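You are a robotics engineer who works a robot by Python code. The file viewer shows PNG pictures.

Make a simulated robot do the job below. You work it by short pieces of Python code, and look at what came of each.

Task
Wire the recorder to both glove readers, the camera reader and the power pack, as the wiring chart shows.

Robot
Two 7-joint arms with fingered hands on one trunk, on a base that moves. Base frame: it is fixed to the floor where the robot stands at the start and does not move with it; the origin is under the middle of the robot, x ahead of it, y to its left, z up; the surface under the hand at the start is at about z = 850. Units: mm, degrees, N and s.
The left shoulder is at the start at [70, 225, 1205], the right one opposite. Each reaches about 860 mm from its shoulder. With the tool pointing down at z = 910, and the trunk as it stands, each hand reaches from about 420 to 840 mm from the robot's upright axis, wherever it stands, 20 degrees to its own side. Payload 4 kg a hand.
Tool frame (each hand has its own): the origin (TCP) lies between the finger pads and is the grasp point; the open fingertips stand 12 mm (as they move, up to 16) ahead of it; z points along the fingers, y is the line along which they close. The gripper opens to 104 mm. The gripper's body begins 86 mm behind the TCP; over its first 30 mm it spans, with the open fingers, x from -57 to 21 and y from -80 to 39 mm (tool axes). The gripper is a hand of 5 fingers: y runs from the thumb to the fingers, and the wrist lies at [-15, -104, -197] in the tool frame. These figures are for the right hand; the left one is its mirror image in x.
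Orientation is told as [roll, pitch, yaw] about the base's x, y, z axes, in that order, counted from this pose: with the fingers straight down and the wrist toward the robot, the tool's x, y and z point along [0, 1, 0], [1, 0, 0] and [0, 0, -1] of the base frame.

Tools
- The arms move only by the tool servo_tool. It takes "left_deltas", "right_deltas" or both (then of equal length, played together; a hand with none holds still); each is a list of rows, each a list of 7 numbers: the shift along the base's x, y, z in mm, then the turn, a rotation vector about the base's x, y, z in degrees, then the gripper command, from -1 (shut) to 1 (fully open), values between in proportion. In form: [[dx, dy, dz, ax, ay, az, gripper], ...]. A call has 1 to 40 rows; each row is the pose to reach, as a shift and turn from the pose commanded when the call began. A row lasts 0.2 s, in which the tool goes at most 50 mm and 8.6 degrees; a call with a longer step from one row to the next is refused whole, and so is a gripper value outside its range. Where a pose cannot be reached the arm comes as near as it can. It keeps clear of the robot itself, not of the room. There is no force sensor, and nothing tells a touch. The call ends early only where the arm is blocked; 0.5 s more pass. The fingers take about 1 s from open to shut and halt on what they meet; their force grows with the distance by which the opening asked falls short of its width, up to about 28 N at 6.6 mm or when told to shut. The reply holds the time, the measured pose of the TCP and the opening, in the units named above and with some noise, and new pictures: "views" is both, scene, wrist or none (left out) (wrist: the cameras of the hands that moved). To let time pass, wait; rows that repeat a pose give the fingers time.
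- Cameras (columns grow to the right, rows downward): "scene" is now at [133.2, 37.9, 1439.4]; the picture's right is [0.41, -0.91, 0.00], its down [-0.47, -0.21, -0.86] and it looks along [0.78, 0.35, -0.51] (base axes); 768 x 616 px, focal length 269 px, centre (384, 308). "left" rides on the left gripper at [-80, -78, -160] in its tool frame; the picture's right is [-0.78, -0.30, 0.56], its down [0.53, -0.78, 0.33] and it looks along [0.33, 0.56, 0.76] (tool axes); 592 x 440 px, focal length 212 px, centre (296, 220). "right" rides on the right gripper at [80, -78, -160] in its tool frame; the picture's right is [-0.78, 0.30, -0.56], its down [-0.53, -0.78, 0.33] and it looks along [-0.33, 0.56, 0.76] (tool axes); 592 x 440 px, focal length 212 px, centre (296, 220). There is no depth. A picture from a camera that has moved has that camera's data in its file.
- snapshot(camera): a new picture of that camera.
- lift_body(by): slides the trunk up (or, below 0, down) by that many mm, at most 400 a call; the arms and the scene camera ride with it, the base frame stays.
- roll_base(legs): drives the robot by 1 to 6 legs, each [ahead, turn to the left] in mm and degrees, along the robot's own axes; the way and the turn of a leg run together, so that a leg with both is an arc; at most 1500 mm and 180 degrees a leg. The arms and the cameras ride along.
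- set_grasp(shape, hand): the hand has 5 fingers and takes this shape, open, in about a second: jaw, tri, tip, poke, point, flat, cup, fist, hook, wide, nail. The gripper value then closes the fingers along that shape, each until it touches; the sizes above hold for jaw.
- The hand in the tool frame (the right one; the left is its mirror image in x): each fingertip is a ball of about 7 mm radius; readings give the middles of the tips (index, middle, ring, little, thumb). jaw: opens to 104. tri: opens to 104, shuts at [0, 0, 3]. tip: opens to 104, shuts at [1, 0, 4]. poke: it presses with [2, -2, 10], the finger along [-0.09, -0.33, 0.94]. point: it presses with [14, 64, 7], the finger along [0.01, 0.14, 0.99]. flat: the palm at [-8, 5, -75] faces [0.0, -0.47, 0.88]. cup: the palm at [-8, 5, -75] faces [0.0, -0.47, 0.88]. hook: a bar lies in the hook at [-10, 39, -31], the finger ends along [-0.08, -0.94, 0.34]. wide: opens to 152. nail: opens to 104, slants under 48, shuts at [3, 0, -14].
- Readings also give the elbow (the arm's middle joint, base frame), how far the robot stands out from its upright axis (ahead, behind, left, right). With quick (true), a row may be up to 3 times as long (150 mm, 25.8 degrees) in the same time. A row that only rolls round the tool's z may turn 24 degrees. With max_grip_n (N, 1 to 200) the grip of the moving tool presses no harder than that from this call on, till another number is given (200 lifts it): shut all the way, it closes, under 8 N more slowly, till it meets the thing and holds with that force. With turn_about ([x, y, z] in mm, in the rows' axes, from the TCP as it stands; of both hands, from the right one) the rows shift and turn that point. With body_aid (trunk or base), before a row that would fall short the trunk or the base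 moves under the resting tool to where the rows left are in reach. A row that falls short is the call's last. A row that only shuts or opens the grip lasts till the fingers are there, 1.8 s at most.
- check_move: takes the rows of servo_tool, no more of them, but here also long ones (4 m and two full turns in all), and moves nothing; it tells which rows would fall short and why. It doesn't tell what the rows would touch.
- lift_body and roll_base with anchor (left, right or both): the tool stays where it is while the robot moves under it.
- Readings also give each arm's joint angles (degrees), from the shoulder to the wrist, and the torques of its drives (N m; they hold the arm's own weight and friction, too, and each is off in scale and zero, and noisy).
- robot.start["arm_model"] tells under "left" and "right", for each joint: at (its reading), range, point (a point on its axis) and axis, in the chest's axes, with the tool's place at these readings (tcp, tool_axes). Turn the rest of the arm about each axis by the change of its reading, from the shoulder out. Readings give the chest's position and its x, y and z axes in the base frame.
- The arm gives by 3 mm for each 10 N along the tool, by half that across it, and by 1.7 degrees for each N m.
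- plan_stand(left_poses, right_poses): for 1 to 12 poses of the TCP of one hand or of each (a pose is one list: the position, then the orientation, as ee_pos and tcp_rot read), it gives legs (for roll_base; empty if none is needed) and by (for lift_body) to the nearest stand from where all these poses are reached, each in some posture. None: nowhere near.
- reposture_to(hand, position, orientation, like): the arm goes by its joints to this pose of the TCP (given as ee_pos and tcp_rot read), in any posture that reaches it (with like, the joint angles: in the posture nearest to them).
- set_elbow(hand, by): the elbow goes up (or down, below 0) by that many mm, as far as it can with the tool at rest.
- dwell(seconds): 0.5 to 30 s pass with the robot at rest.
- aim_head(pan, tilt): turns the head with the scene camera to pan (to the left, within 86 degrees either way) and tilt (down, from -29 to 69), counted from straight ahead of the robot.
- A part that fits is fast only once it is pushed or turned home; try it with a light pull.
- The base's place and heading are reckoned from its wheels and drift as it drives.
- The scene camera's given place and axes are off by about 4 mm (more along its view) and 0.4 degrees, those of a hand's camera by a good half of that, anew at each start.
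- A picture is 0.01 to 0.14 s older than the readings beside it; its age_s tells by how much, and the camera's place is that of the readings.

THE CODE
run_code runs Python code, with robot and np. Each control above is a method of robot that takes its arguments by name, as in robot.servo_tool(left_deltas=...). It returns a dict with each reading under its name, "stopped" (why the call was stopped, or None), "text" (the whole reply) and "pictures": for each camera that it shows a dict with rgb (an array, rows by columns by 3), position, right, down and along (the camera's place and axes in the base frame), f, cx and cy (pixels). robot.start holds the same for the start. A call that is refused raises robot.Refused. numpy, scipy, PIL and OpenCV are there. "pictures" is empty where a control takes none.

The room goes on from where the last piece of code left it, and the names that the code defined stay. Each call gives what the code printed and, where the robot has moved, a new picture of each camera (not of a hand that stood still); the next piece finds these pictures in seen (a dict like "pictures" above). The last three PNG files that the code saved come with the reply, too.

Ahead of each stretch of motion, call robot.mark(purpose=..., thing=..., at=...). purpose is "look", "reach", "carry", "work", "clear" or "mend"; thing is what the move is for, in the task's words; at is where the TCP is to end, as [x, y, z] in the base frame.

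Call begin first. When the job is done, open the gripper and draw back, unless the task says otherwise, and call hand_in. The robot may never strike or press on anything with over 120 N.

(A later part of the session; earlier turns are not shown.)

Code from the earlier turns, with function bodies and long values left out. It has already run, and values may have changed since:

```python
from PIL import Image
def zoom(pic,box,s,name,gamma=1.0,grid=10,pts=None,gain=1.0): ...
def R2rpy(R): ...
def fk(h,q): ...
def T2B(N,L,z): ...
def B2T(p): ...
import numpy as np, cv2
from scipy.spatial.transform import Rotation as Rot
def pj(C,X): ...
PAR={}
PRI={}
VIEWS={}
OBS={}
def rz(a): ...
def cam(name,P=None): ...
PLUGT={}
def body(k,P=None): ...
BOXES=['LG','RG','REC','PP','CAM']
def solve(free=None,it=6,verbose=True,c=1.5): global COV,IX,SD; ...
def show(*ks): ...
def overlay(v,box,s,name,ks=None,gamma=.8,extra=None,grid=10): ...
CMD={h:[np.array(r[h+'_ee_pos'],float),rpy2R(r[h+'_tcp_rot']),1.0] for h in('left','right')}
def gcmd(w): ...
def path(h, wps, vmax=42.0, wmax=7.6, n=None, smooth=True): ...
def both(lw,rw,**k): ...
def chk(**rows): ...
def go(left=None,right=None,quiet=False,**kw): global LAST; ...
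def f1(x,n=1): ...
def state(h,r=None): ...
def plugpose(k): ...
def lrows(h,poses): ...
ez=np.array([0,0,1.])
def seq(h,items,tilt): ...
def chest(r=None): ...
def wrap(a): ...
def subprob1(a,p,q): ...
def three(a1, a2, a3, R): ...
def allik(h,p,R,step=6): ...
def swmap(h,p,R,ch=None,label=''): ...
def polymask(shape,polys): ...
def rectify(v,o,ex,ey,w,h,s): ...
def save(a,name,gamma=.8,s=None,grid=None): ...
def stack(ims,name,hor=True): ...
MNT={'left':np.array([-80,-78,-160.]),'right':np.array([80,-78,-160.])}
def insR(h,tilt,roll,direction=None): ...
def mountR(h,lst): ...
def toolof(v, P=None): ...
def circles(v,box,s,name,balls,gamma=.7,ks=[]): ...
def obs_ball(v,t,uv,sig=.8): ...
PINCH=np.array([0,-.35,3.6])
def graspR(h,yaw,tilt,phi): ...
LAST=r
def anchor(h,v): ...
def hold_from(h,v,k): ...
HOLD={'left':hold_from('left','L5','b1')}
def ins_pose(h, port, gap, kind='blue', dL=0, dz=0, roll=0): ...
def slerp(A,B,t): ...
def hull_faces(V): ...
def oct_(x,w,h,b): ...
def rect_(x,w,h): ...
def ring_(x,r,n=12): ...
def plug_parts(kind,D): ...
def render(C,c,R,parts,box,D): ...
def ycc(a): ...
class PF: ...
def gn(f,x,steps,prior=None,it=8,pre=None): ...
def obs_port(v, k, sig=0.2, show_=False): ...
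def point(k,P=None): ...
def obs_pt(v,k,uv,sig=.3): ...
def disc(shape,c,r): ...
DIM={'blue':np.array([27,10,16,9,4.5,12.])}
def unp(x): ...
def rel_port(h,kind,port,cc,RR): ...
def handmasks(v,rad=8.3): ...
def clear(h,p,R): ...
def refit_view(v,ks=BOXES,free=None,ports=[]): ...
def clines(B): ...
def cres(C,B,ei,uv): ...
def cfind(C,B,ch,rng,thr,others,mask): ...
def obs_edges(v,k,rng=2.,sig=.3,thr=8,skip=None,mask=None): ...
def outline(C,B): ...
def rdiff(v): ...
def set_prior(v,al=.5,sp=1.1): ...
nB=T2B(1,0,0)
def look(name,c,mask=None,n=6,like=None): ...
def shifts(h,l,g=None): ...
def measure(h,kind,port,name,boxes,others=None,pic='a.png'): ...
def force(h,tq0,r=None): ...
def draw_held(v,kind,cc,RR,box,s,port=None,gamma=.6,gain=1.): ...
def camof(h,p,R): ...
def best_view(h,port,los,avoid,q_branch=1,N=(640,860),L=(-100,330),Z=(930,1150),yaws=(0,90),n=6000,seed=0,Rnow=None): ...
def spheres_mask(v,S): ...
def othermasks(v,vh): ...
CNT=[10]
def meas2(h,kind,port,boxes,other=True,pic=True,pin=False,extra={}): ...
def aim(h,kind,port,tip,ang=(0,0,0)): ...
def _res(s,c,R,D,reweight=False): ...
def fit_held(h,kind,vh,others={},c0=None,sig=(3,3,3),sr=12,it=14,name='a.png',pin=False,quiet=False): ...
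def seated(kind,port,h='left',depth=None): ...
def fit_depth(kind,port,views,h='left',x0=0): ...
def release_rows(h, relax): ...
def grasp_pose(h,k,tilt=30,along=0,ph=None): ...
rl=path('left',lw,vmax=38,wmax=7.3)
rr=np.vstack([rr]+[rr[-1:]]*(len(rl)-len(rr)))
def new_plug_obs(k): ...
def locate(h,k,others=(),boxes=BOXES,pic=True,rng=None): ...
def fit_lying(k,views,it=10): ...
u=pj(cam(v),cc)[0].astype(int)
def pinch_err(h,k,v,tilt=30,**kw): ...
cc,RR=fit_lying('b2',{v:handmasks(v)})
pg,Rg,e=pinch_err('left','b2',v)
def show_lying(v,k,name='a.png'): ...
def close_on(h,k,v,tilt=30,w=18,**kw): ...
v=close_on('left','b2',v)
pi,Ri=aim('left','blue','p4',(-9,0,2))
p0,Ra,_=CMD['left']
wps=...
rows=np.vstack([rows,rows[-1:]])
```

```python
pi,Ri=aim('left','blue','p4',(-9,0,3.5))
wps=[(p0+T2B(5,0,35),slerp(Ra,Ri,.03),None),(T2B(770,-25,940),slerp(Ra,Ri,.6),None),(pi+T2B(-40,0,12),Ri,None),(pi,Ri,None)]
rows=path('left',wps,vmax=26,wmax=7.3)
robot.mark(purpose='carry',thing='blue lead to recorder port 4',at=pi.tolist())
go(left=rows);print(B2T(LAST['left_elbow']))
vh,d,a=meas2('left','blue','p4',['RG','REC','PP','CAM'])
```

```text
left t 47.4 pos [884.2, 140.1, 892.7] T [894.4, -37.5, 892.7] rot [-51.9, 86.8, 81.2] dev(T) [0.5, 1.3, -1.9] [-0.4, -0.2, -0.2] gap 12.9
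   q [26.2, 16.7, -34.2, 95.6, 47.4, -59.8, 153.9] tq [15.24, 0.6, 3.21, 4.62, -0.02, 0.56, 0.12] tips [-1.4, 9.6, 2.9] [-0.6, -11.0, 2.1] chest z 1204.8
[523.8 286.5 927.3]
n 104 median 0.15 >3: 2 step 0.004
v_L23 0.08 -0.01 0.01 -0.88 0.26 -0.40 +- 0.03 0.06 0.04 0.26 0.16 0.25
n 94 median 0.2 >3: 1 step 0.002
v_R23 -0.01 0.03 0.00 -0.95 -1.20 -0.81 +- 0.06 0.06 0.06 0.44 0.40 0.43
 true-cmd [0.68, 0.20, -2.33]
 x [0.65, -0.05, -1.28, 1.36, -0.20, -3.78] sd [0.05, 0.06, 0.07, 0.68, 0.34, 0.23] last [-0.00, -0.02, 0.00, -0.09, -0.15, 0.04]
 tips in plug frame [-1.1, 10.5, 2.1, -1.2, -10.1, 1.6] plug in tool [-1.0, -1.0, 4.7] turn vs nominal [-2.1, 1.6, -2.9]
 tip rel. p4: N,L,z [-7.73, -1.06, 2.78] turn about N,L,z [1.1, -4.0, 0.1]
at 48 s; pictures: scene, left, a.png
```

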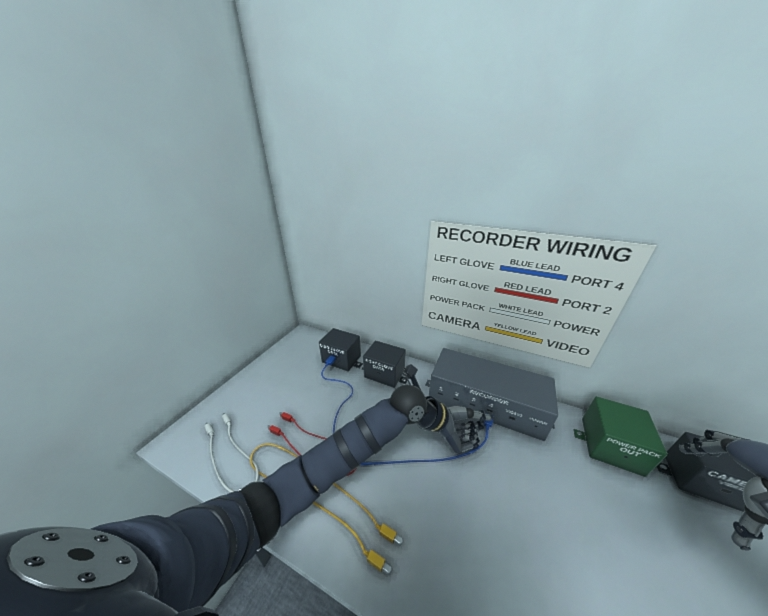

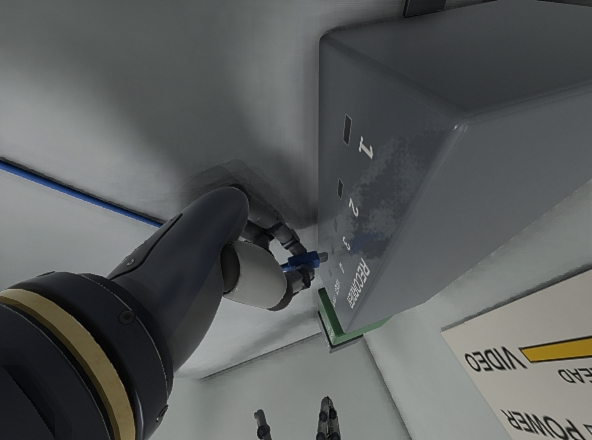

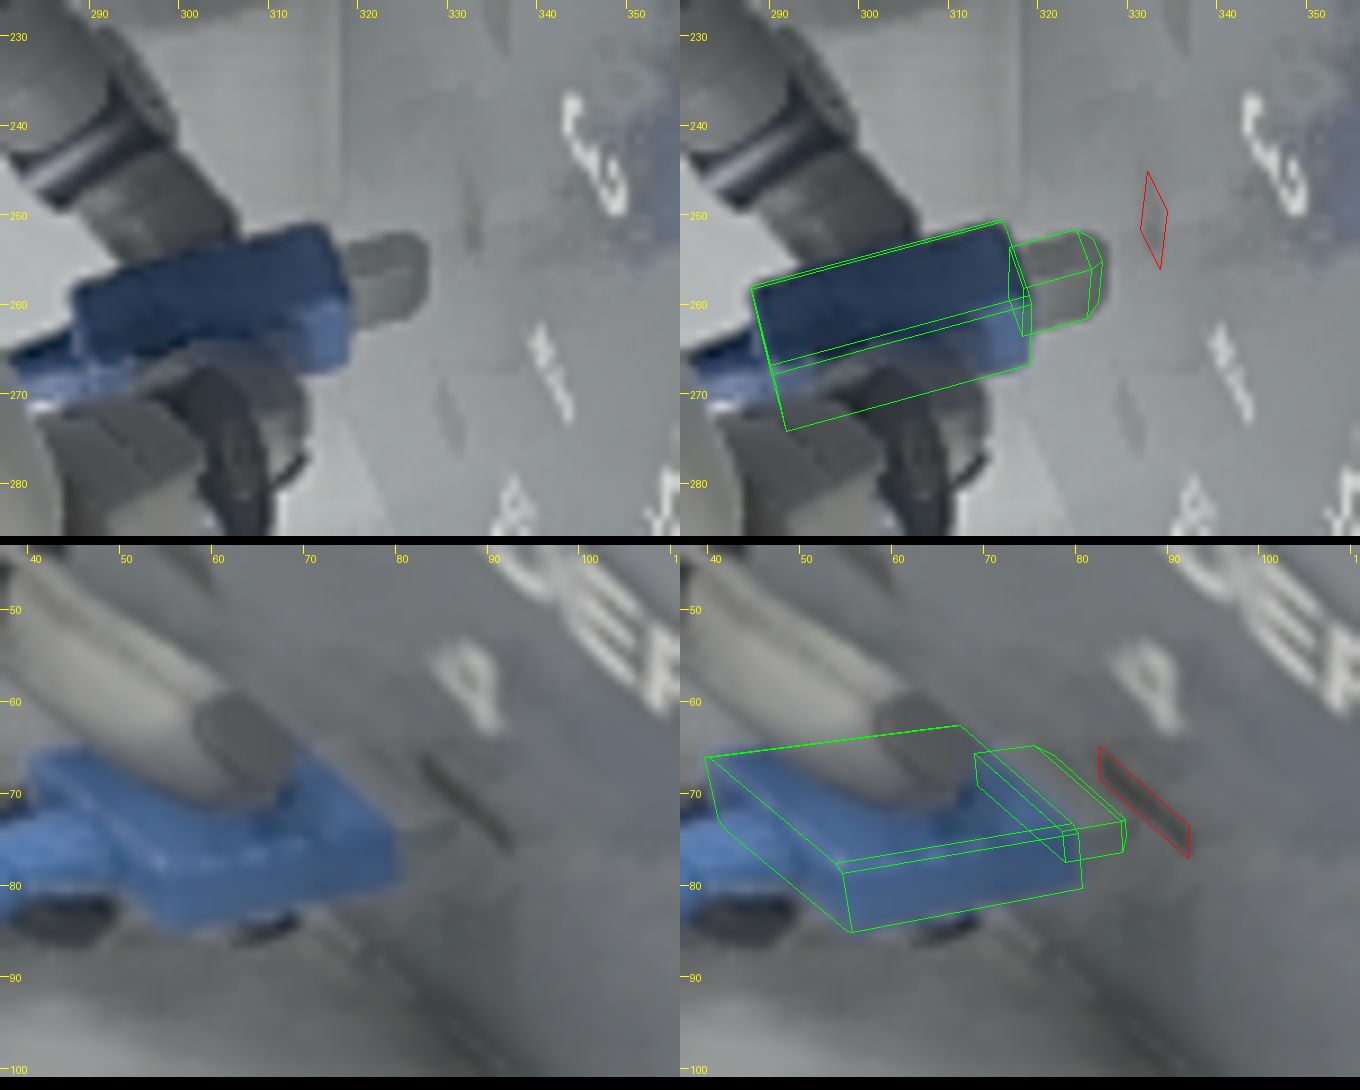

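```python
DIM['blue'][3]=9.4
def line_up(h,kind,port,v,tip=(-2,0,0),ang=None):
    anchor(h,v);s=1 if h=='left' else -1
    pi,Ri=aim(h,kind,port,tip,ang if ang is not None else (-.5*s,1.5,1.*s));clear(h,pi,Ri) if kind!='white' else None
    rows=path(h,[(pi,Ri,None)],vmax=4,wmax=4);go(**{h:rows})
line_up('left','blue','p4',vh)
vh,d,a=meas2('left','blue','p4',['RG','REC','PP','CAM'])
```

```text
anchor shift [0.68, 0.20, -2.33] [-0.29, -0.21, -0.12]
 knuckles over table [4.4, 5.3, 11.3, 20.7, 7.8, 11.7, 10.7, 23.0, 24.7] camera [887.1, 137.8, 975.6]
left t 48.6 pos [889.5, 141.2, 892.7] T [899.9, -37.5, 892.7] rot [40.7, 85.3, 174.7] dev(T) [0.4, 0.5, 0.8] [-0.1, 0.1, 0.1] gap 13.1
   q [27.9, 15.7, -33.0, 93.3, 50.6, -63.4, 156.3] tq [16.77, 0.09, 3.34, 4.28, 0.09, 0.6, 0.05] tips [-3.3, 9.3, 2.6] [-0.6, -11.0, 2.1] chest z 1204.8
n 81 median 0.18 >3: 1 step 0.031
v_L24 0.02 -0.10 -0.03 -1.43 -0.82 0.86 +- 0.03 0.06 0.04 0.30 0.74 0.26
n 95 median 0.19 >3: 1 step 0.009
v_R24 -0.01 0.03 -0.00 -0.94 -1.16 -0.80 +- 0.06 0.06 0.06 0.45 0.40 0.43
 true-cmd [-0.49, 1.02, -0.39]
 x [0.23, 0.15, -0.22, -0.49, 0.31, -0.76] sd [0.05, 0.05, 0.08, 0.65, 0.35, 0.23] last [0.02, -0.02, -0.01, -0.09, -0.15, 0.01]
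 tips in plug frame [0.0, 10.1, 3.7, -1.3, -10.3, 1.8] plug in tool [-1.0, -0.9, 5.0] turn vs nominal [-2.6, 1.9, -3.6]
 tip rel. p4: N,L,z [-2.25, 0.71, -0.30] turn about N,L,z [-1.1, 0.9, 0.8]
at 49 s; pictures: scene, left, a.png
```

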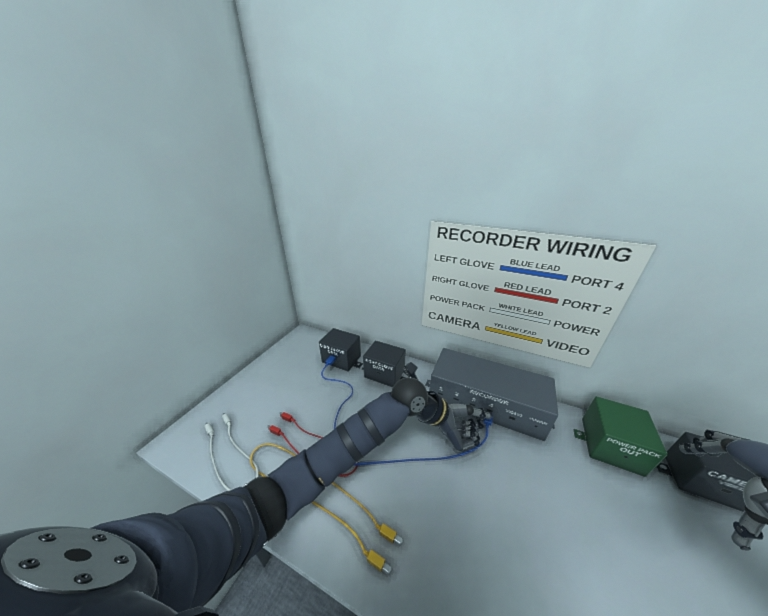

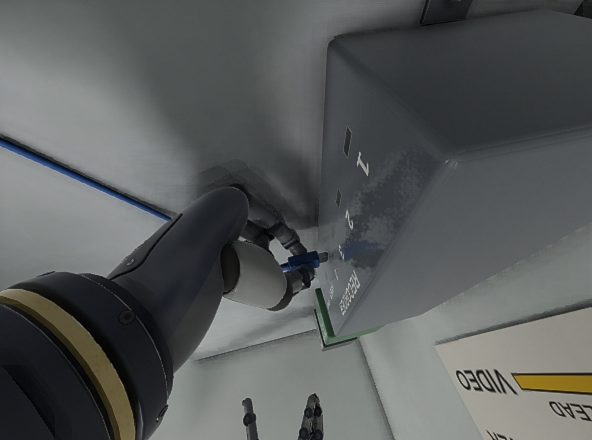

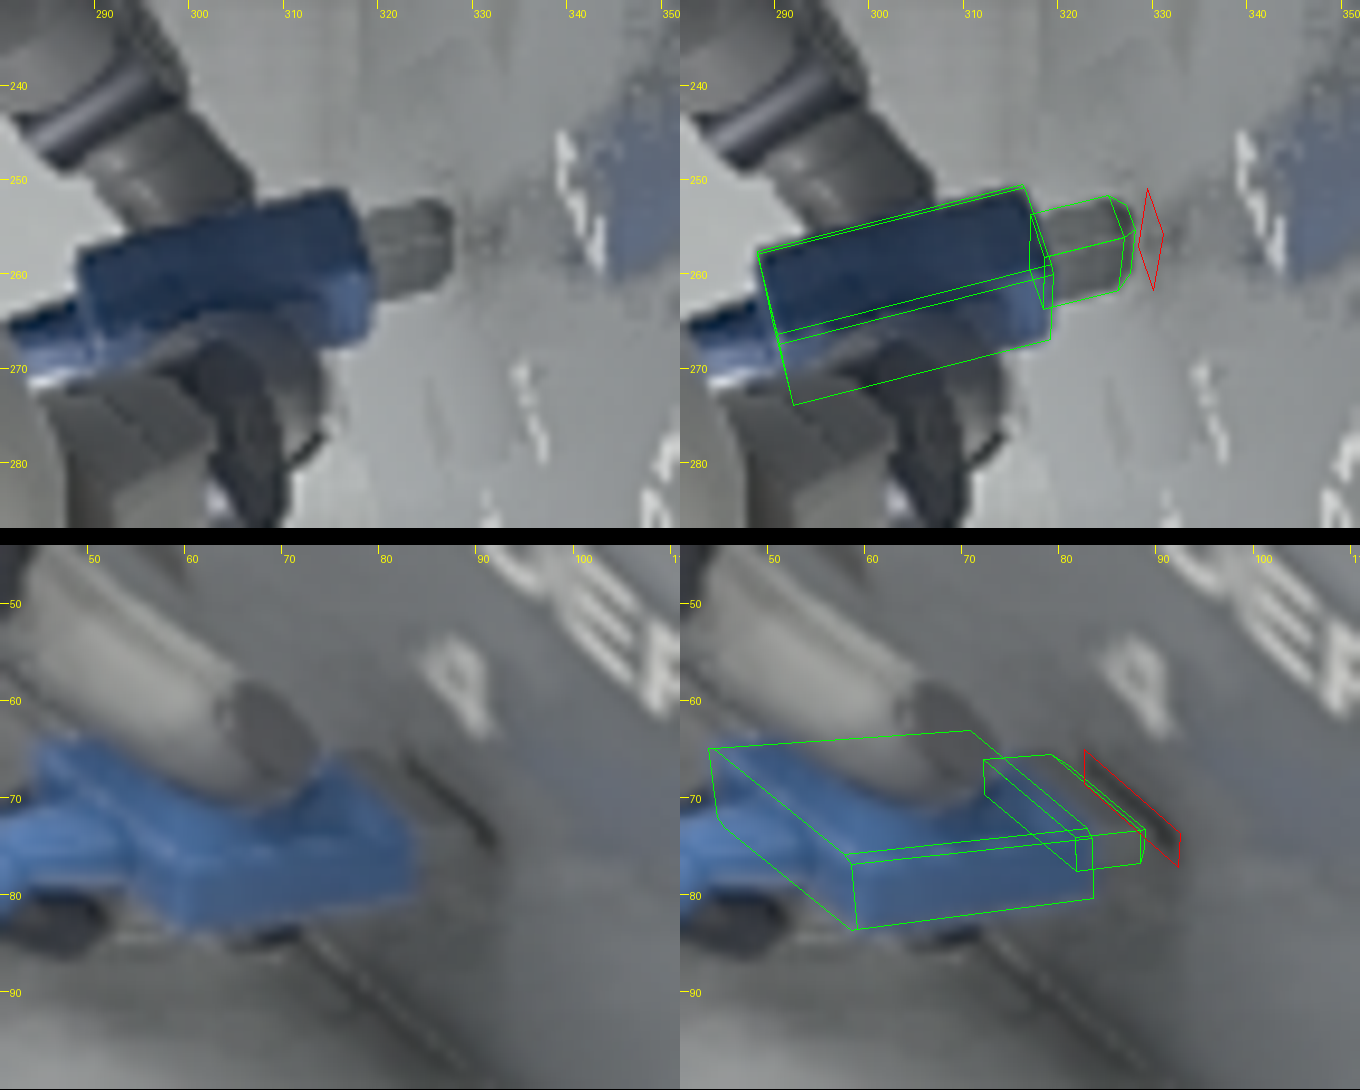

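```python
ST={}
def start_in(h,v,d,over=5.5,bias=(-.2,-.1),comp=None):
    anchor(h,v);s=1 if h=='left' else -1;cl,cz=comp or(-.3*s,.17)
    dl,dz=bias[0]*s-d[1],bias[1]-d[2];g=-d[0]
    ST.update(tq0=np.array(LAST[h+'_joint torques']),p0=CMD[h][0]+T2B(g,dl,dz),cl=cl,cz=cz)
    l=[(g*.35,dl,dz),(g*.9,dl,dz)]+[(g+o,dl+cl*max(o-1.5,0),dz+cz*max(o-1.5,0)) for o in np.linspace(0,over,5)[1:]]
    go(**{h:shifts(h,l)});print(' force',f1(force(h,ST['tq0'])[0]))
robot.mark(purpose='work',thing='blue plug into recorder port 4',at=(CMD['left'][0]+11*nB).tolist())
start_in('left',vh,d)
vh,d,a=meas2('left','blue','p4',['RG','REC','PP','CAM'])
```

```text
anchor shift [-0.49, 1.02, -0.39] [-0.07, 0.13, 0.07]
left t 50.3 pos [894.5, 140.8, 893.2] T [904.7, -38.9, 893.2] rot [40.5, 85.3, 174.5] dev(T) [-2.0, 0.2, 0.9] [-0.0, -0.0, -0.0] gap 12.2
   q [28.8, 15.1, -33.1, 91.9, 50.8, -63.4, 155.8] tq [18.44, 0.13, 4.14, 4.18, -0.21, 0.84, 0.24] tips [-1.2, 9.3, 2.6] [-2.3, -10.1, 1.4] chest z 1204.0
 force [1.9, 0.9, 0.4]
n 78 median 0.18 >3: 0 step 0.09
v_L25 0.07 -0.03 0.07 -1.60 -0.18 0.02 +- 0.04 0.06 0.04 0.21 0.17 0.25
n 95 median 0.2 >3: 0 step 0.002
v_R25 -0.01 0.03 0.00 -1.06 -1.17 -0.71 +- 0.06 0.06 0.06 0.44 0.40 0.43
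 true-cmd [-2.40, -0.99, -0.32]
 x [-1.08, -0.50, 1.49, 1.24, -4.02, 1.77] sd [0.05, 0.06, 0.09, 0.73, 0.32, 0.24] last [0.00, -0.02, -0.03, -0.29, -0.04, 0.08]
 tips in plug frame [-0.3, 10.5, 0.9, 0.7, -8.9, 2.0] plug in tool [-0.9, -1.2, 3.1] turn vs nominal [-1.4, -2.1, -1.8]
 tip rel. p4: N,L,z [1.90, 0.64, 0.10] turn about N,L,z [0.2, 2.5, 4.7]
at 50 s; pictures: scene, left, a.png
```

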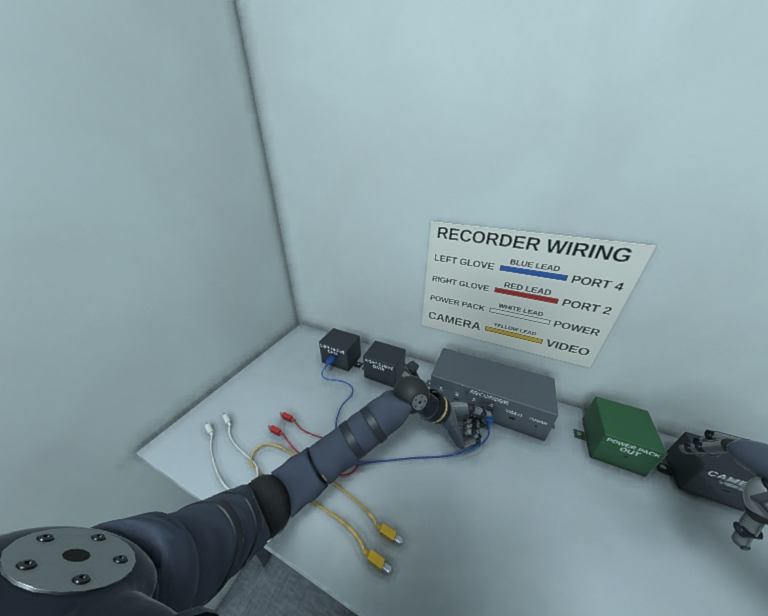

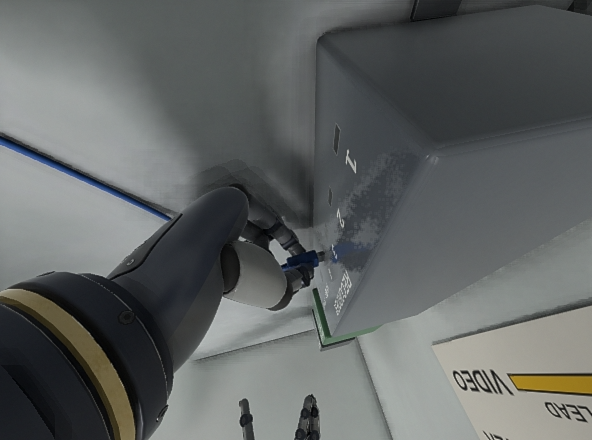

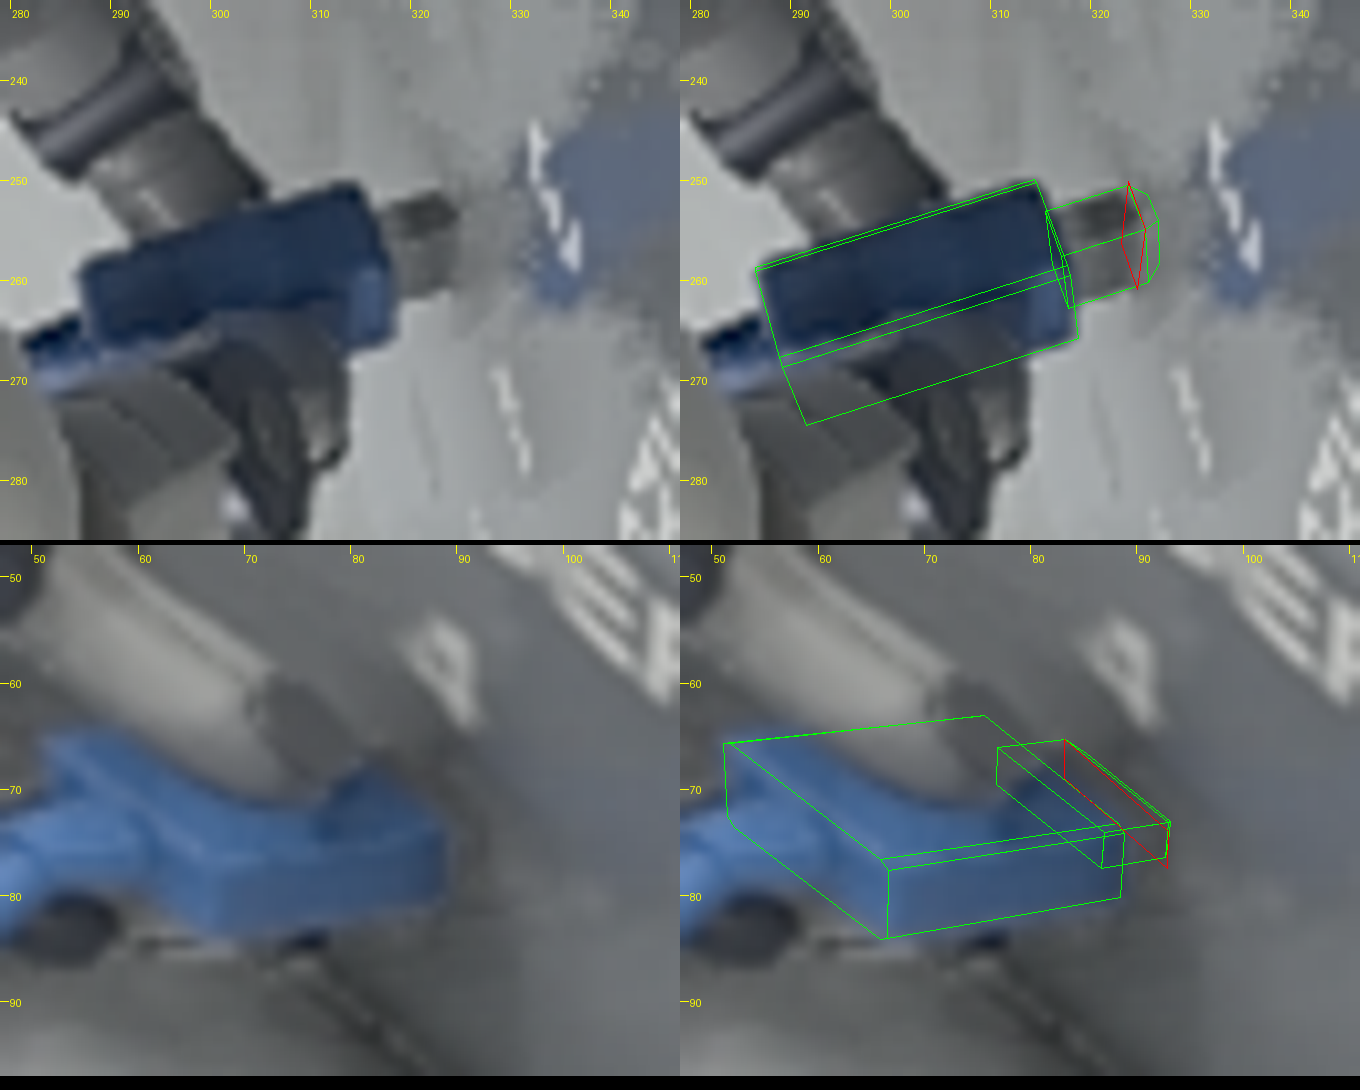

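```python
def check_seat(h,kind,port,boxes,other=True):
    CNT[0]+=1;o='right' if h=='left' else 'left';vh=h[0].upper()+str(CNT[0]);look(vh,h);refit_view(vh,boxes)
    vo=(o[0].upper() if other is True else 'S')+str(CNT[0]);look(vo,o if other is True else 'scene')
    p,R=toolof(vh);K=np.array([[0,0,0],[0,-20,-20],[0,20,-20],[0,-35,-55],[0,20,-60],[25,15,-45],[45,10,-60],[15,-25,-100],[15,-60,-140],[15,-104,-197],[-80,-78,-160],[-40,-85,-170]],float)*([1,1,1] if h=='left' else [-1,1,1])
    VIEWS[vo]['mask']=spheres_mask(vo,[(p+R@k,r) for k,r in zip(K,[26,20,22,30,28,28,28,55,55,60,35,30])])|VIEWS[vo].get('mask',False);refit_view(vo,boxes)
    print(' true-cmd',f1(B2T(p-CMD[h][0]),2),'force',f1(force(h,ST['tq0'])[0]),'pushed',f1(B2T(CMD[h][0]-ST['p0'])))
    c,Rp=HOLD[h];x0=float(np.clip((p+R@c-seated(kind,port,h)[0])@nB-1.5,-6,0))
    cc,RR=fit_depth(kind,port,{vh:handmasks(vh),vo:othermasks(vo,vh)},h,x0)
    ims=[]
    for v in(vh,vo):
        m=pj(cam(v),cc)[0].astype(int);bx=(m[0]-30,m[1]-24,m[0]+30,m[1]+24);ims.append([zoom(VIEWS[v]['pic'],bx,11,None,.6),draw_held(v,kind,cc,RR,bx,11,port)])
    W=Image.new('RGB',(1320,1056))
    for i,q in enumerate(ims):
        for j,im in enumerate(q): W.paste(im,(660*j,528*i))
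    W.save('a.png');return vh
go(left=shifts('left',[(1.2,1.1,-.3),(3,1.2,-.3),(5,.9,-.1),(7,.6,.1),(9,.4,.3),(11,.2,.5),(13,0,.7)]))
vh=check_seat('left','blue','p4',['RG','REC','PP','CAM'])
```

```text
left t 52.0 pos [902.6, 143.4, 892.2] T [913.1, -37.9, 892.2] rot [40.4, 85.0, 174.1] dev(T) [-6.6, 1.2, -0.8] [0.0, 0.2, -0.3] gap 11.3
   q [30.2, 14.5, -32.9, 89.2, 51.8, -63.5, 154.3] tq [23.82, -0.07, 6.92, 3.7, -0.59, 2.13, 0.31] tips [-1.1, 9.8, 2.7] [0.1, -8.7, 0.7] chest z 1204.7
n 84 median 0.33 >3: 0 step 0.008
v_L26 0.03 0.02 -0.27 -0.96 0.25 0.35 +- 0.03 0.07 0.04 0.22 0.22 0.26
n 92 median 0.17 >3: 0 step 0.037
v_R26 -0.06 0.06 0.04 -1.52 -0.86 -0.31 +- 0.06 0.07 0.06 0.46 0.40 0.44
 true-cmd [-6.56, 1.08, -0.85] force [8.7, 0.4, 2.6] pushed [18.5, -1.2, 1.4]
 p4: body front from the face -0.04 +-0.09 [0.1, -0.0, 0.9, -0.7, -0.0]
at 52 s; pictures: scene, left, a.png
```

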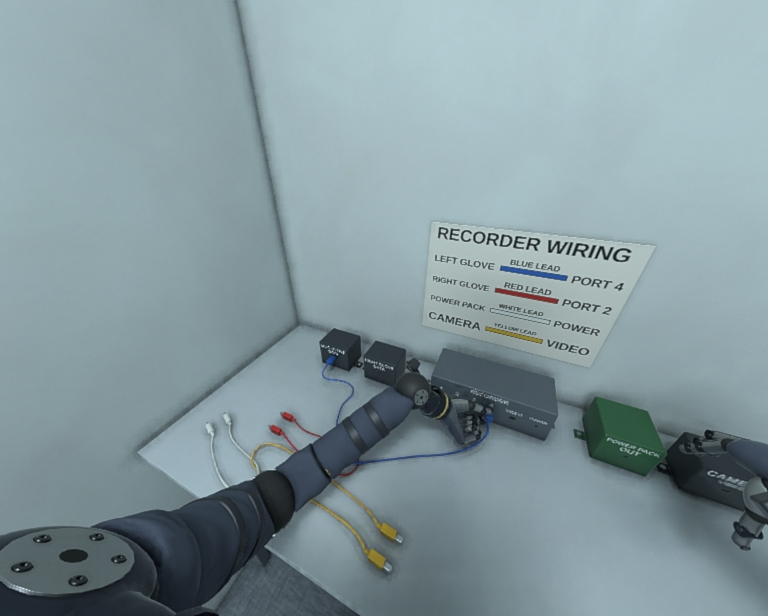

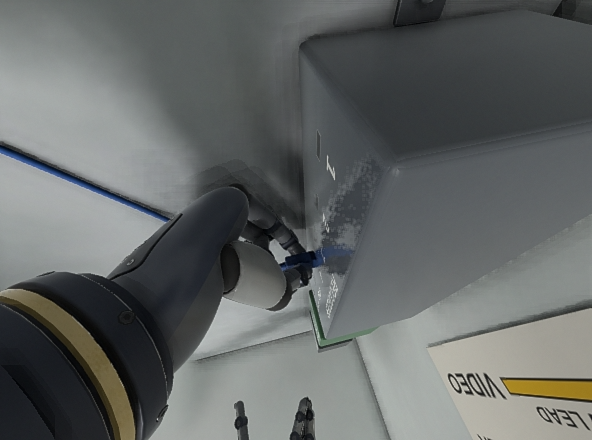

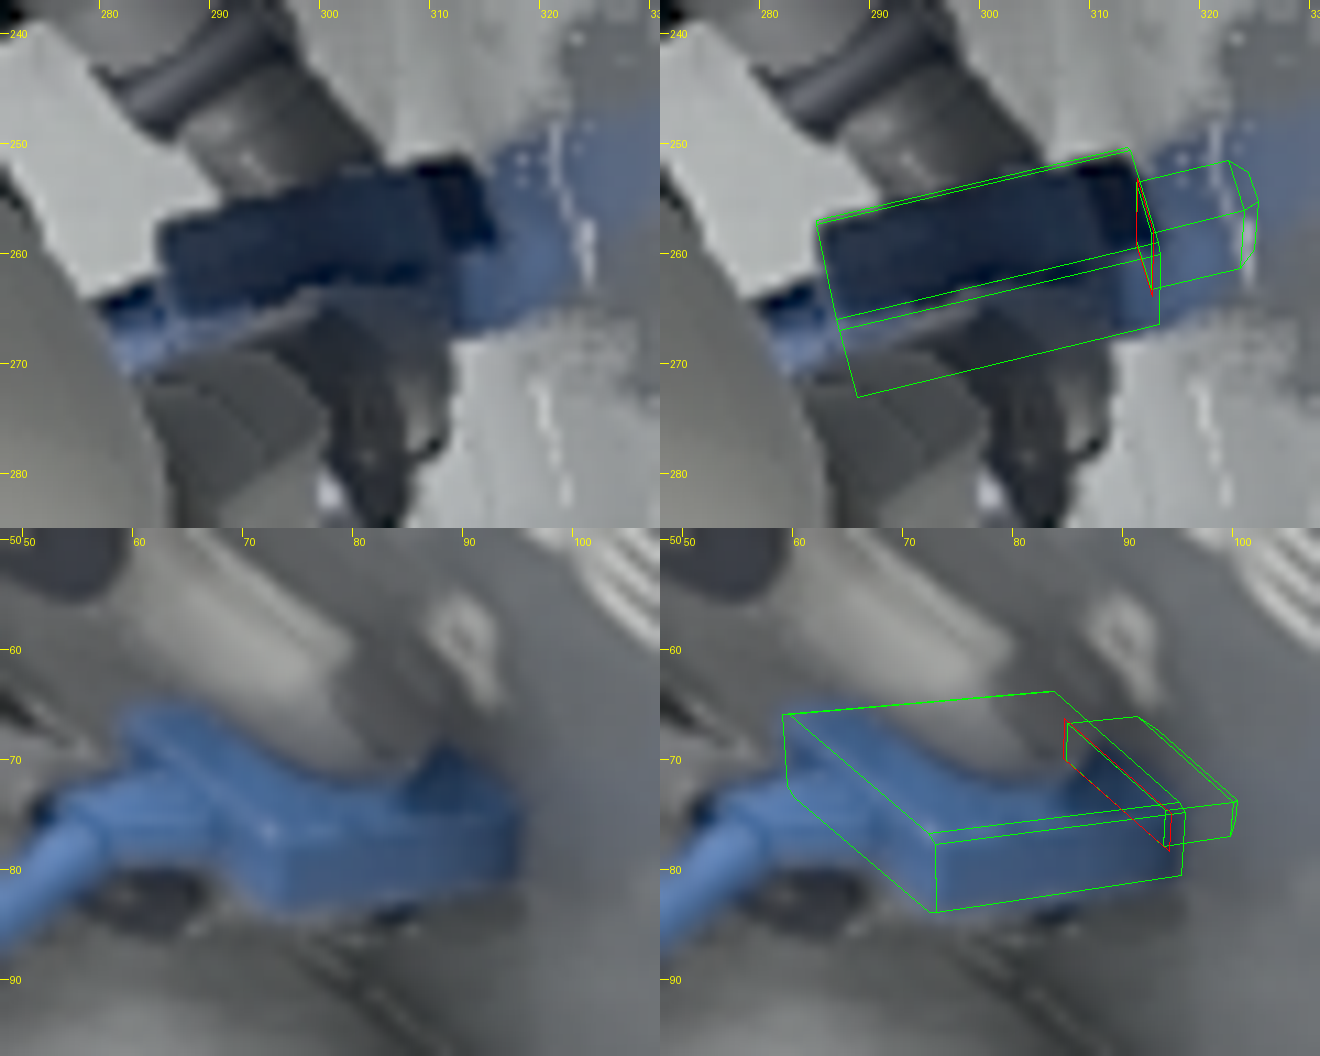

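```python
def pull_test(h,depth,extra=2.,side=(0,0)):
    d=B2T(ST['p0']+T2B(depth,*side)-CMD[h][0]);l=[(extra,0,0)] if extra else []
    robot.mark(purpose='work',thing='light pull on the plug',at=(ST['p0']+(depth-3)*nB).tolist())
    go(**{h:shifts(h,l+[d*.4,d*.8,d+[-1.2,0,0],d+[-3,0,0]])})
pull_test('left',9.4,side=(.3,0))
vh=check_seat('left','blue','p4',['RG','REC','PP','CAM'])
```

```text
left t 53.5 pos [900.5, 143.0, 892.9] T [911.0, -37.9, 892.9] rot [40.3, 85.4, 174.3] dev(T) [3.4, -0.3, 1.2] [-0.1, -0.1, -0.0] gap 11.0
   q [29.2, 14.8, -32.6, 91.0, 50.9, -63.3, 155.2] tq [15.8, -0.38, 2.35, 4.95, 0.43, 0.17, -0.01] tips [-1.1, 9.8, 2.7] [-1.0, -9.3, 2.3] chest z 1206.5
n 78 median 0.19 >3: 0 step 0.142
v_L27 0.01 0.00 -0.07 -1.34 -0.68 -0.96 +- 0.03 0.07 0.05 0.24 0.20 0.24
n 92 median 0.2 >3: 0 step 0.006
v_R27 -0.02 0.03 0.02 -0.67 -0.41 0.35 +- 0.06 0.06 0.06 0.44 0.40 0.43
 true-cmd [3.23, 0.25, 0.36] force [-3.5, 0.2, 0.4] pushed [6.4, 0.3, 0.0]
 p4: body front from the face -0.21 +-0.09 [0.1, -0.0, -0.6, -0.3, 1.0]
at 53 s; pictures: scene, right, a.png
```

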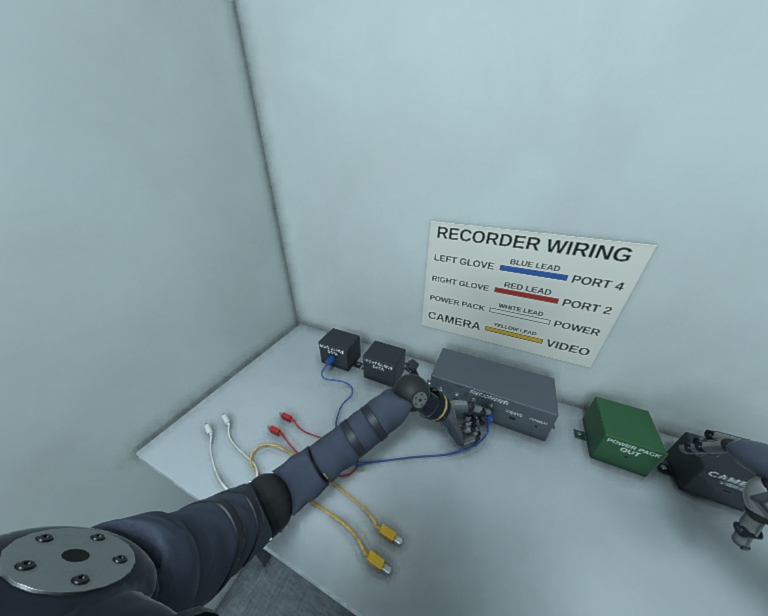

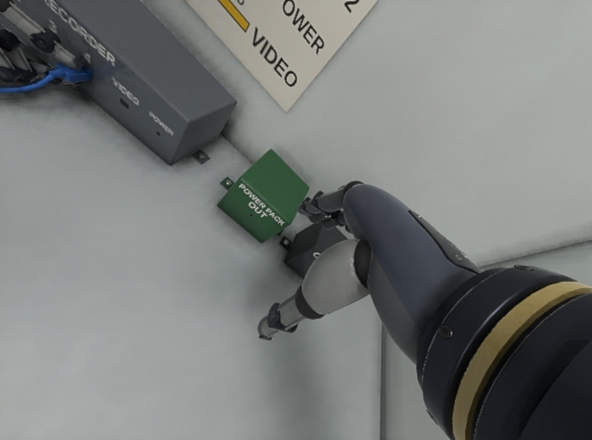

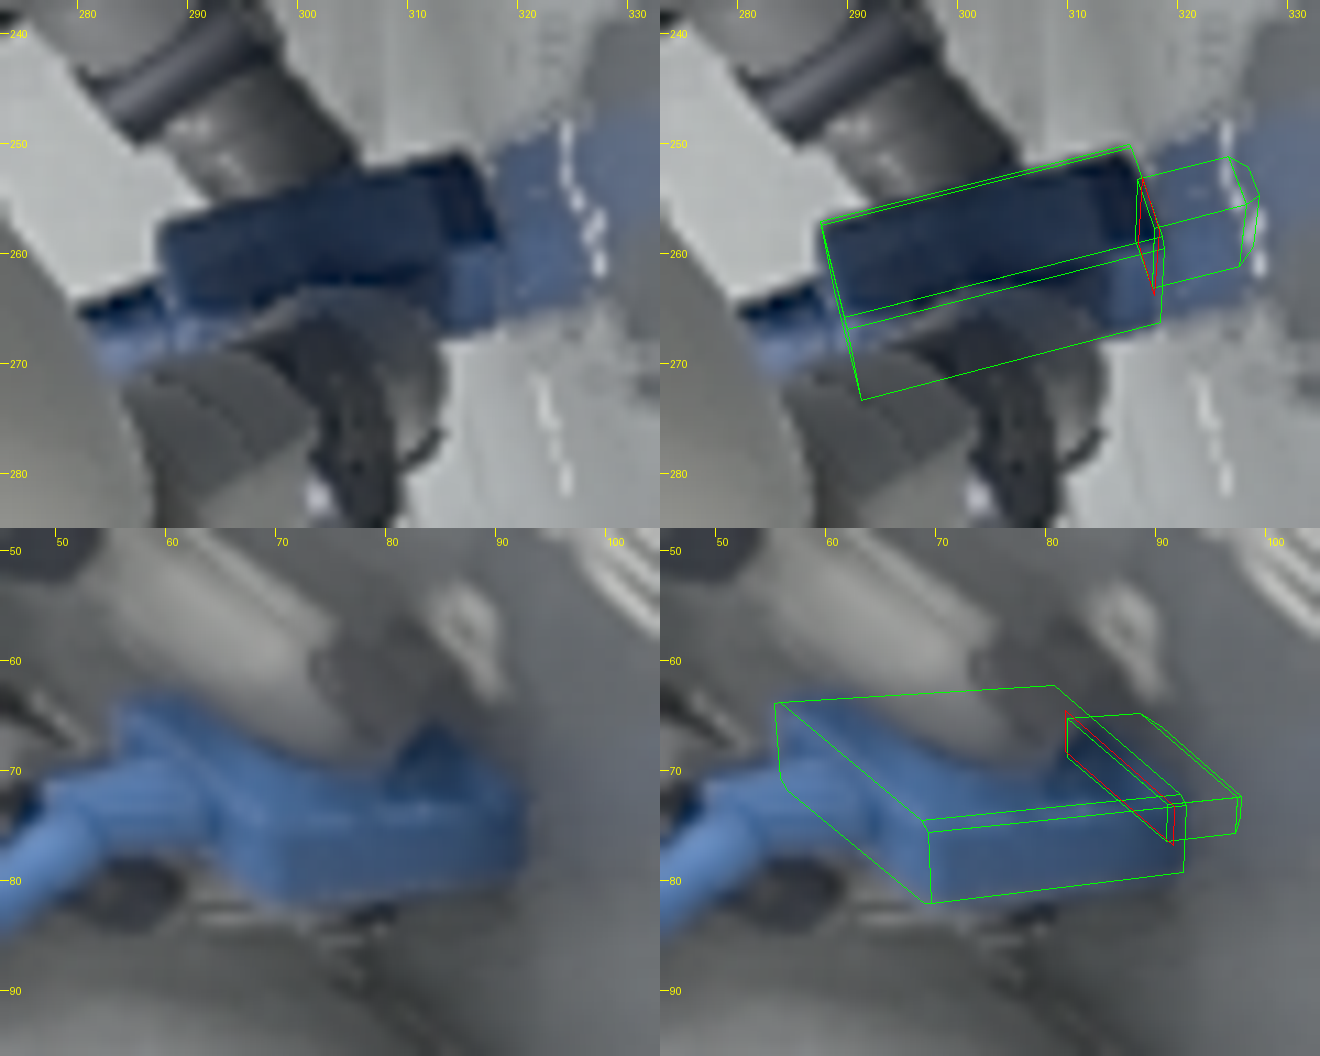

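```python
def release_and_go(h,relax,wps,other=None,**kw):
    rr=release_rows(h,relax);keep=[x.copy() if hasattr(x,'copy') else x for x in CMD[h]]
    CMD[h]=[CMD[h][0]+rr[-1,:3],CMD[h][1],rr[-1,6]];more=path(h,wps,**kw);CMD[h]=keep
    more[:,:3]+=rr[-1,:3];return np.vstack([rr,more])
def pad(rows,n,h,front=0):
    z=np.r_[np.zeros(6),CMD[h][2]][None]
    rows=np.vstack([z]*front+[rows]);return np.vstack([rows]+[rows[-1:]]*(n-len(rows)))
pg,Rg=grasp_pose('left','r2')
swmap('left',pg+70*ez,Rg,label='r2 hover');swmap('left',pg,Rg,label='r2')
pfree=T2B(800,60,1010)
rl=release_and_go('left',(3.2,0,.3),[(CMD['left'][0]+T2B(-50,50,45),None,None),(pfree,None,None)],vmax=36)
pv=T2B(825,-50,1000)
print(len(rl));r=chk(left=rl)
robot.mark(purpose='clear',thing='blue plug in recorder port 4',at=pfree.tolist())
go(left=rl);print(B2T(LAST['left_elbow']))
CNT[0]+=1;vo='R%d'%CNT[0];look(vo,'right');refit_view(vo,['REC','PP','CAM'],ports=['p2','p3','vid','pow','PP'])
cc,RR=fit_depth('blue','p4',{vo:(None,None)})
stack([draw_held(vo,'blue',cc,RR,(28,40,110,100),9,'p4'),zoom(VIEWS[vo]['pic'],(28,40,110,100),9,None,.6)],'a.png')
```

```text
r2 hover | q6+ [[114, 126]] best 9@120 q[106, 51, -134, 97, -76, 106, 49] | q6- [[114, 126]] best 9@120 q[106, 51, -134, 97, 104, -106, -131]
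r2 | q6+ [[108, 126]] best 14@120 q[93, 49, -129, 91, -82, 101, 49] | q6- [[108, 126]] best 14@120 q[93, 49, -129, 91, 98, -101, -131]
13
every row is in reach
left fingertips at the last pose, as now bent (base frame): [[774.0, 215.0, 1001.0], [724.0, 253.0, 1017.0], [709.0, 246.0, 1021.0], [697.0, 242.0, 1023.0], [775.0, 215.0, 1021.0]]
left t 57.1 pos [771.1, 216.9, 1010.2] T [798.8, 60.1, 1010.2] rot [40.1, 85.2, 174.1] dev(T) [-1.2, 0.1, 0.2] [0.0, 0.0, -0.0] gap 19.1
   q [21.6, 33.9, -19.0, 125.9, 63.1, -79.0, 169.7] tq [12.95, 3.63, 4.13, 2.54, 0.04, 0.66, 0.05] tips [-0.3, 17.0, 4.0] [-0.4, -18.4, 3.2] chest z 1203.8
[489.5 376.6 953.5]
R28 p3 [0.12, 0.16] [0.08, 0.09] [-33.7, 0.1]
R28 vid [0.11, 0.14] [0.04, 0.05] [-54.2, 17.8]
R28 pow [0.12, 0.20] [0.07, 0.08] [-47.6, 6.7]
R28 PP [0.01, 0.16] [0.10, 0.09] [-52.9, 21.3]
n 105 median 0.19 >3: 0 step 0.022
v_R28 -0.01 0.06 0.00 -1.27 -0.92 0.03 +- 0.05 0.06 0.05 0.36 0.34 0.35
 p4: body front from the face -0.61 +-0.32 [-0.5, -0.6, 0.5, -2.0, 0.9]
at 57 s; pictures: scene, left, a.png
```

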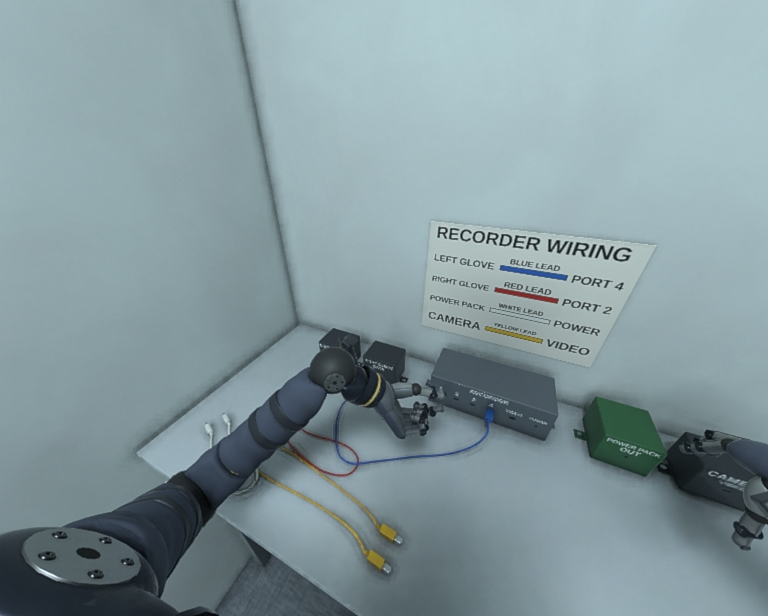

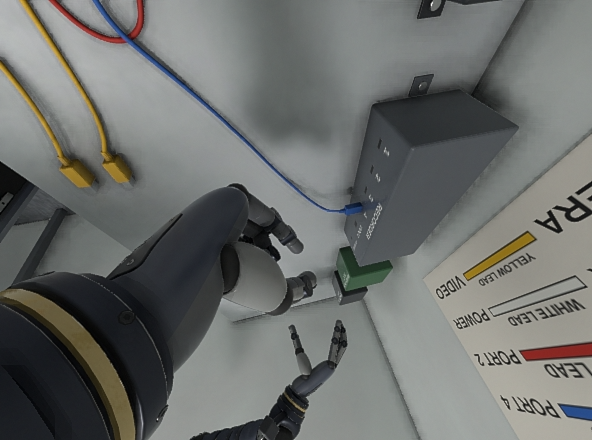

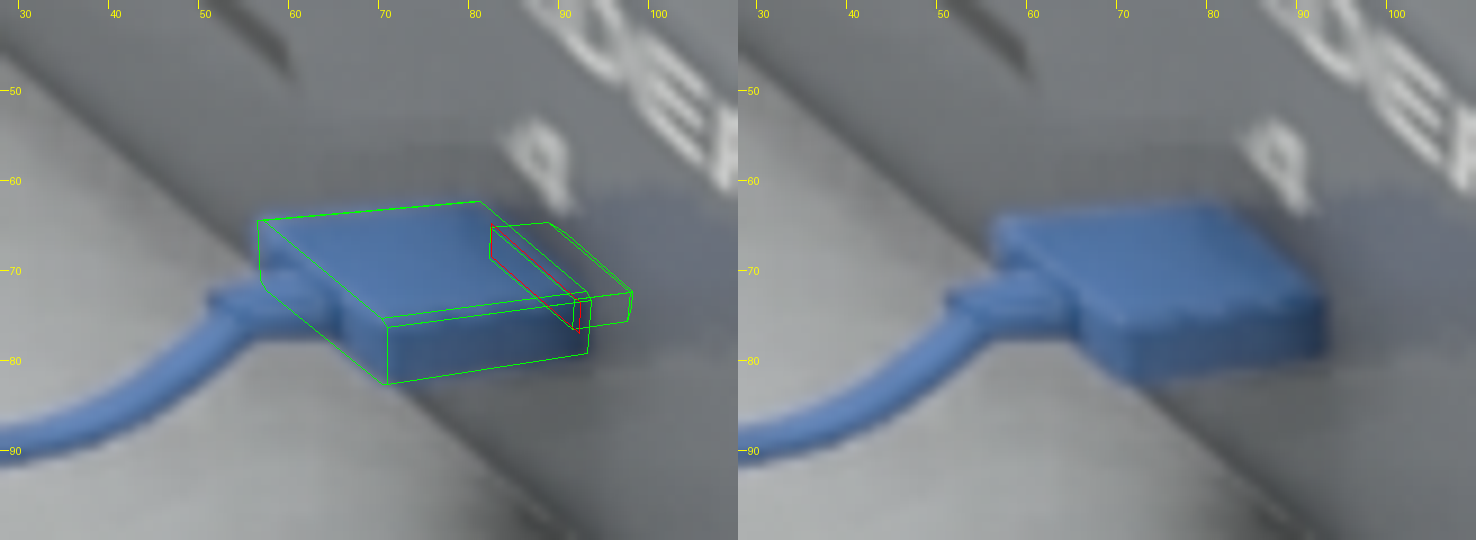

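```python
def like_for(h,p,R,br=1,sw=(90,140)):
    ch,A=chest();s=[x for x in allik(h,A.T@(p-ch),A.T@R,3) if np.sign(x[1][5])==br and sw[0]<=x[0]<=sw[1] and x[1][1]<100]
    b=max(s,key=lambda x:x[2]);print('like',f1(b[1],0),'margin',round(b[2]),'elbow',f1(B2T(ch+A@b[3]),0));return b[1]
ph,Rh=grasp_pose('left','r2',22);ph=ph+90*ez
q=like_for('left',ph,Rh)
q0=np.array(LAST['left_joint angles']);ch,A=chest()
for t in np.linspace(0,1,7):
    x,Rx,pts,_=fk('left',q0+(q-q0)*t);print(f1(B2T(ch+A@x),0),f1(B2T(ch+A@pts[3]),0),f1(B2T(ch+A@(x+Rx@MNT['left'])),0))
robot.mark(purpose='reach',thing='red lead',at=pg.tolist())
try:
    r=robot.reposture_to(hand='left',position=ph.tolist(),orientation=R2rpy(Rh).tolist(),like=q.tolist());LAST=r
    CMD['left'][0]=ph;CMD['left'][1]=Rh;state('left');print(r['stopped'],B2T(r['left_elbow']))
except robot.Refused as e: print('refused',e)
```

```text
like [113, 53, -138, 97, -71, 105, 41] margin 9 elbow [564, 457, 1272]
[798, 61, 1010] [488, 378, 953] [786, 237, 1094]
[863, 6, 1097] [543, 389, 997] [802, 168, 1187]
[839, -55, 1151] [582, 401, 1051] [742, 98, 1224]
[767, -83, 1109] [603, 414, 1111] [675, 81, 1162]
[715, -12, 995] [606, 428, 1171] [673, 163, 1073]
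[702, 175, 913] [592, 442, 1226] [725, 301, 1060]
[685, 406, 952] [564, 457, 1273] [772, 421, 1126]
left t 61.8 pos [591.0, 533.7, 952.6] T [684.9, 406.3, 952.6] rot [-21.9, -2.8, -167.7] dev(T) [-0.5, 0.2, 0.8] [-0.1, -0.2, 0.0] gap 19.0
   q [111.5, 54.8, -135.0, 97.2, -72.4, 106.2, 41.5] tq [15.74, -2.62, 5.45, -1.29, 0.0, 0.67, 0.14] tips [-0.3, 17.0, 4.0] [-0.6, -17.5, 3.0] chest z 1203.9
None [ 561.1  459.5 1268.2]
at 62 s; pictures: scene, left
```

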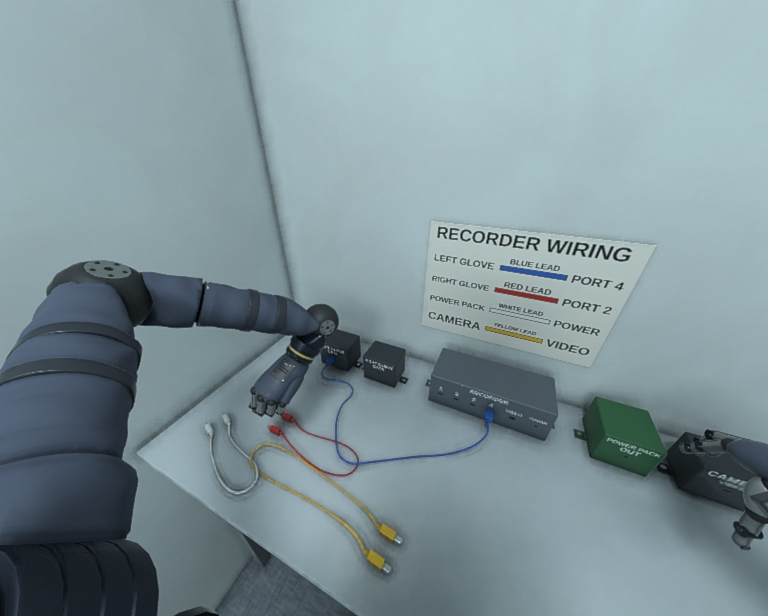

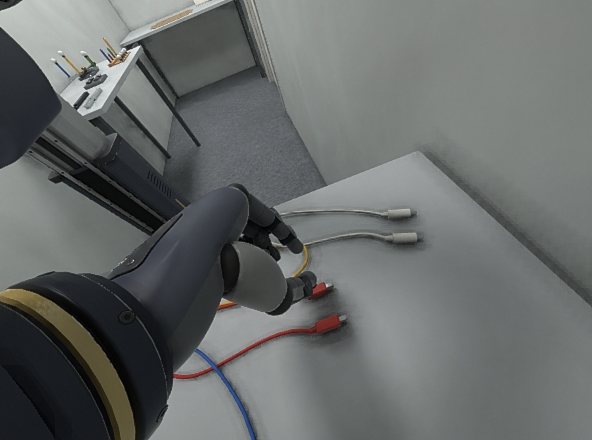

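```python
CNT[0]+=1;v='L%d'%CNT[0];look(v,'left');vs='S%d'%CNT[0];look(vs,'scene',mask=polymask((616,768),[[(0,250),(345,295),(345,345),(300,400),(280,420),(245,420),(140,450),(160,616),(0,616)],[(670,420),(768,420),(768,560),(700,560)]]));refit_view(vs)
vr=v
PRI['d_red']=(np.array([26.6,10,16,1]),np.array([.2,.2,.3,.2]))
for it in range(3):
    for k in['r1','r2']:
        for vv in(v,vs): obs_edges(vv,k,2.5 if it==0 else 1.5,thr=5)
    solve(free=['v_'+v,'p_r1','p_r2','d_red'],it=2,verbose=False)
show('v_'+v,'p_r');print(rdiff(v),f1(B2T(toolof(v)[0]-CMD['left'][0]),2))
for k in['r1','r2']: fit_lying(k,{v:handmasks(v),vs:(None,None),'L1':(None,None)})
show_lying(v,'r2');zoom(VIEWS[v]['pic'],(365,195,435,255),14,'b.png',.9)
```

```text
n 193 median 0.13 >3: 1 step 0.0
v_S29 -0.00 0.01 -0.01 -0.10 -0.02 0.09 +- 0.03 0.04 0.03 0.42 0.49 0.42
p_r1 630.80 542.67 102.24 +- 0.22 0.50 0.97
p_r2 591.68 535.15 102.67 +- 0.19 0.45 1.34
v_L29 0.03 -0.01 -0.00 0.59 0.14 0.41 +- 0.07 0.07 0.08 0.43 0.53 0.78
[ 0.9 -1.2  1.2] [-0.44, 1.64, -0.06]
r1 T [725.98, 407.82, 857.84] yaw 102.0 moved [0.19, 0.66, -0.24] sd [0.06, 0.07, 0.19]
r2 T [686.00, 407.10, 857.84] yaw 102.4 moved [0.26, -0.43, -0.23] sd [0.07, 0.08, 0.23]
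at 62 s; pictures: a.png, b.png
```

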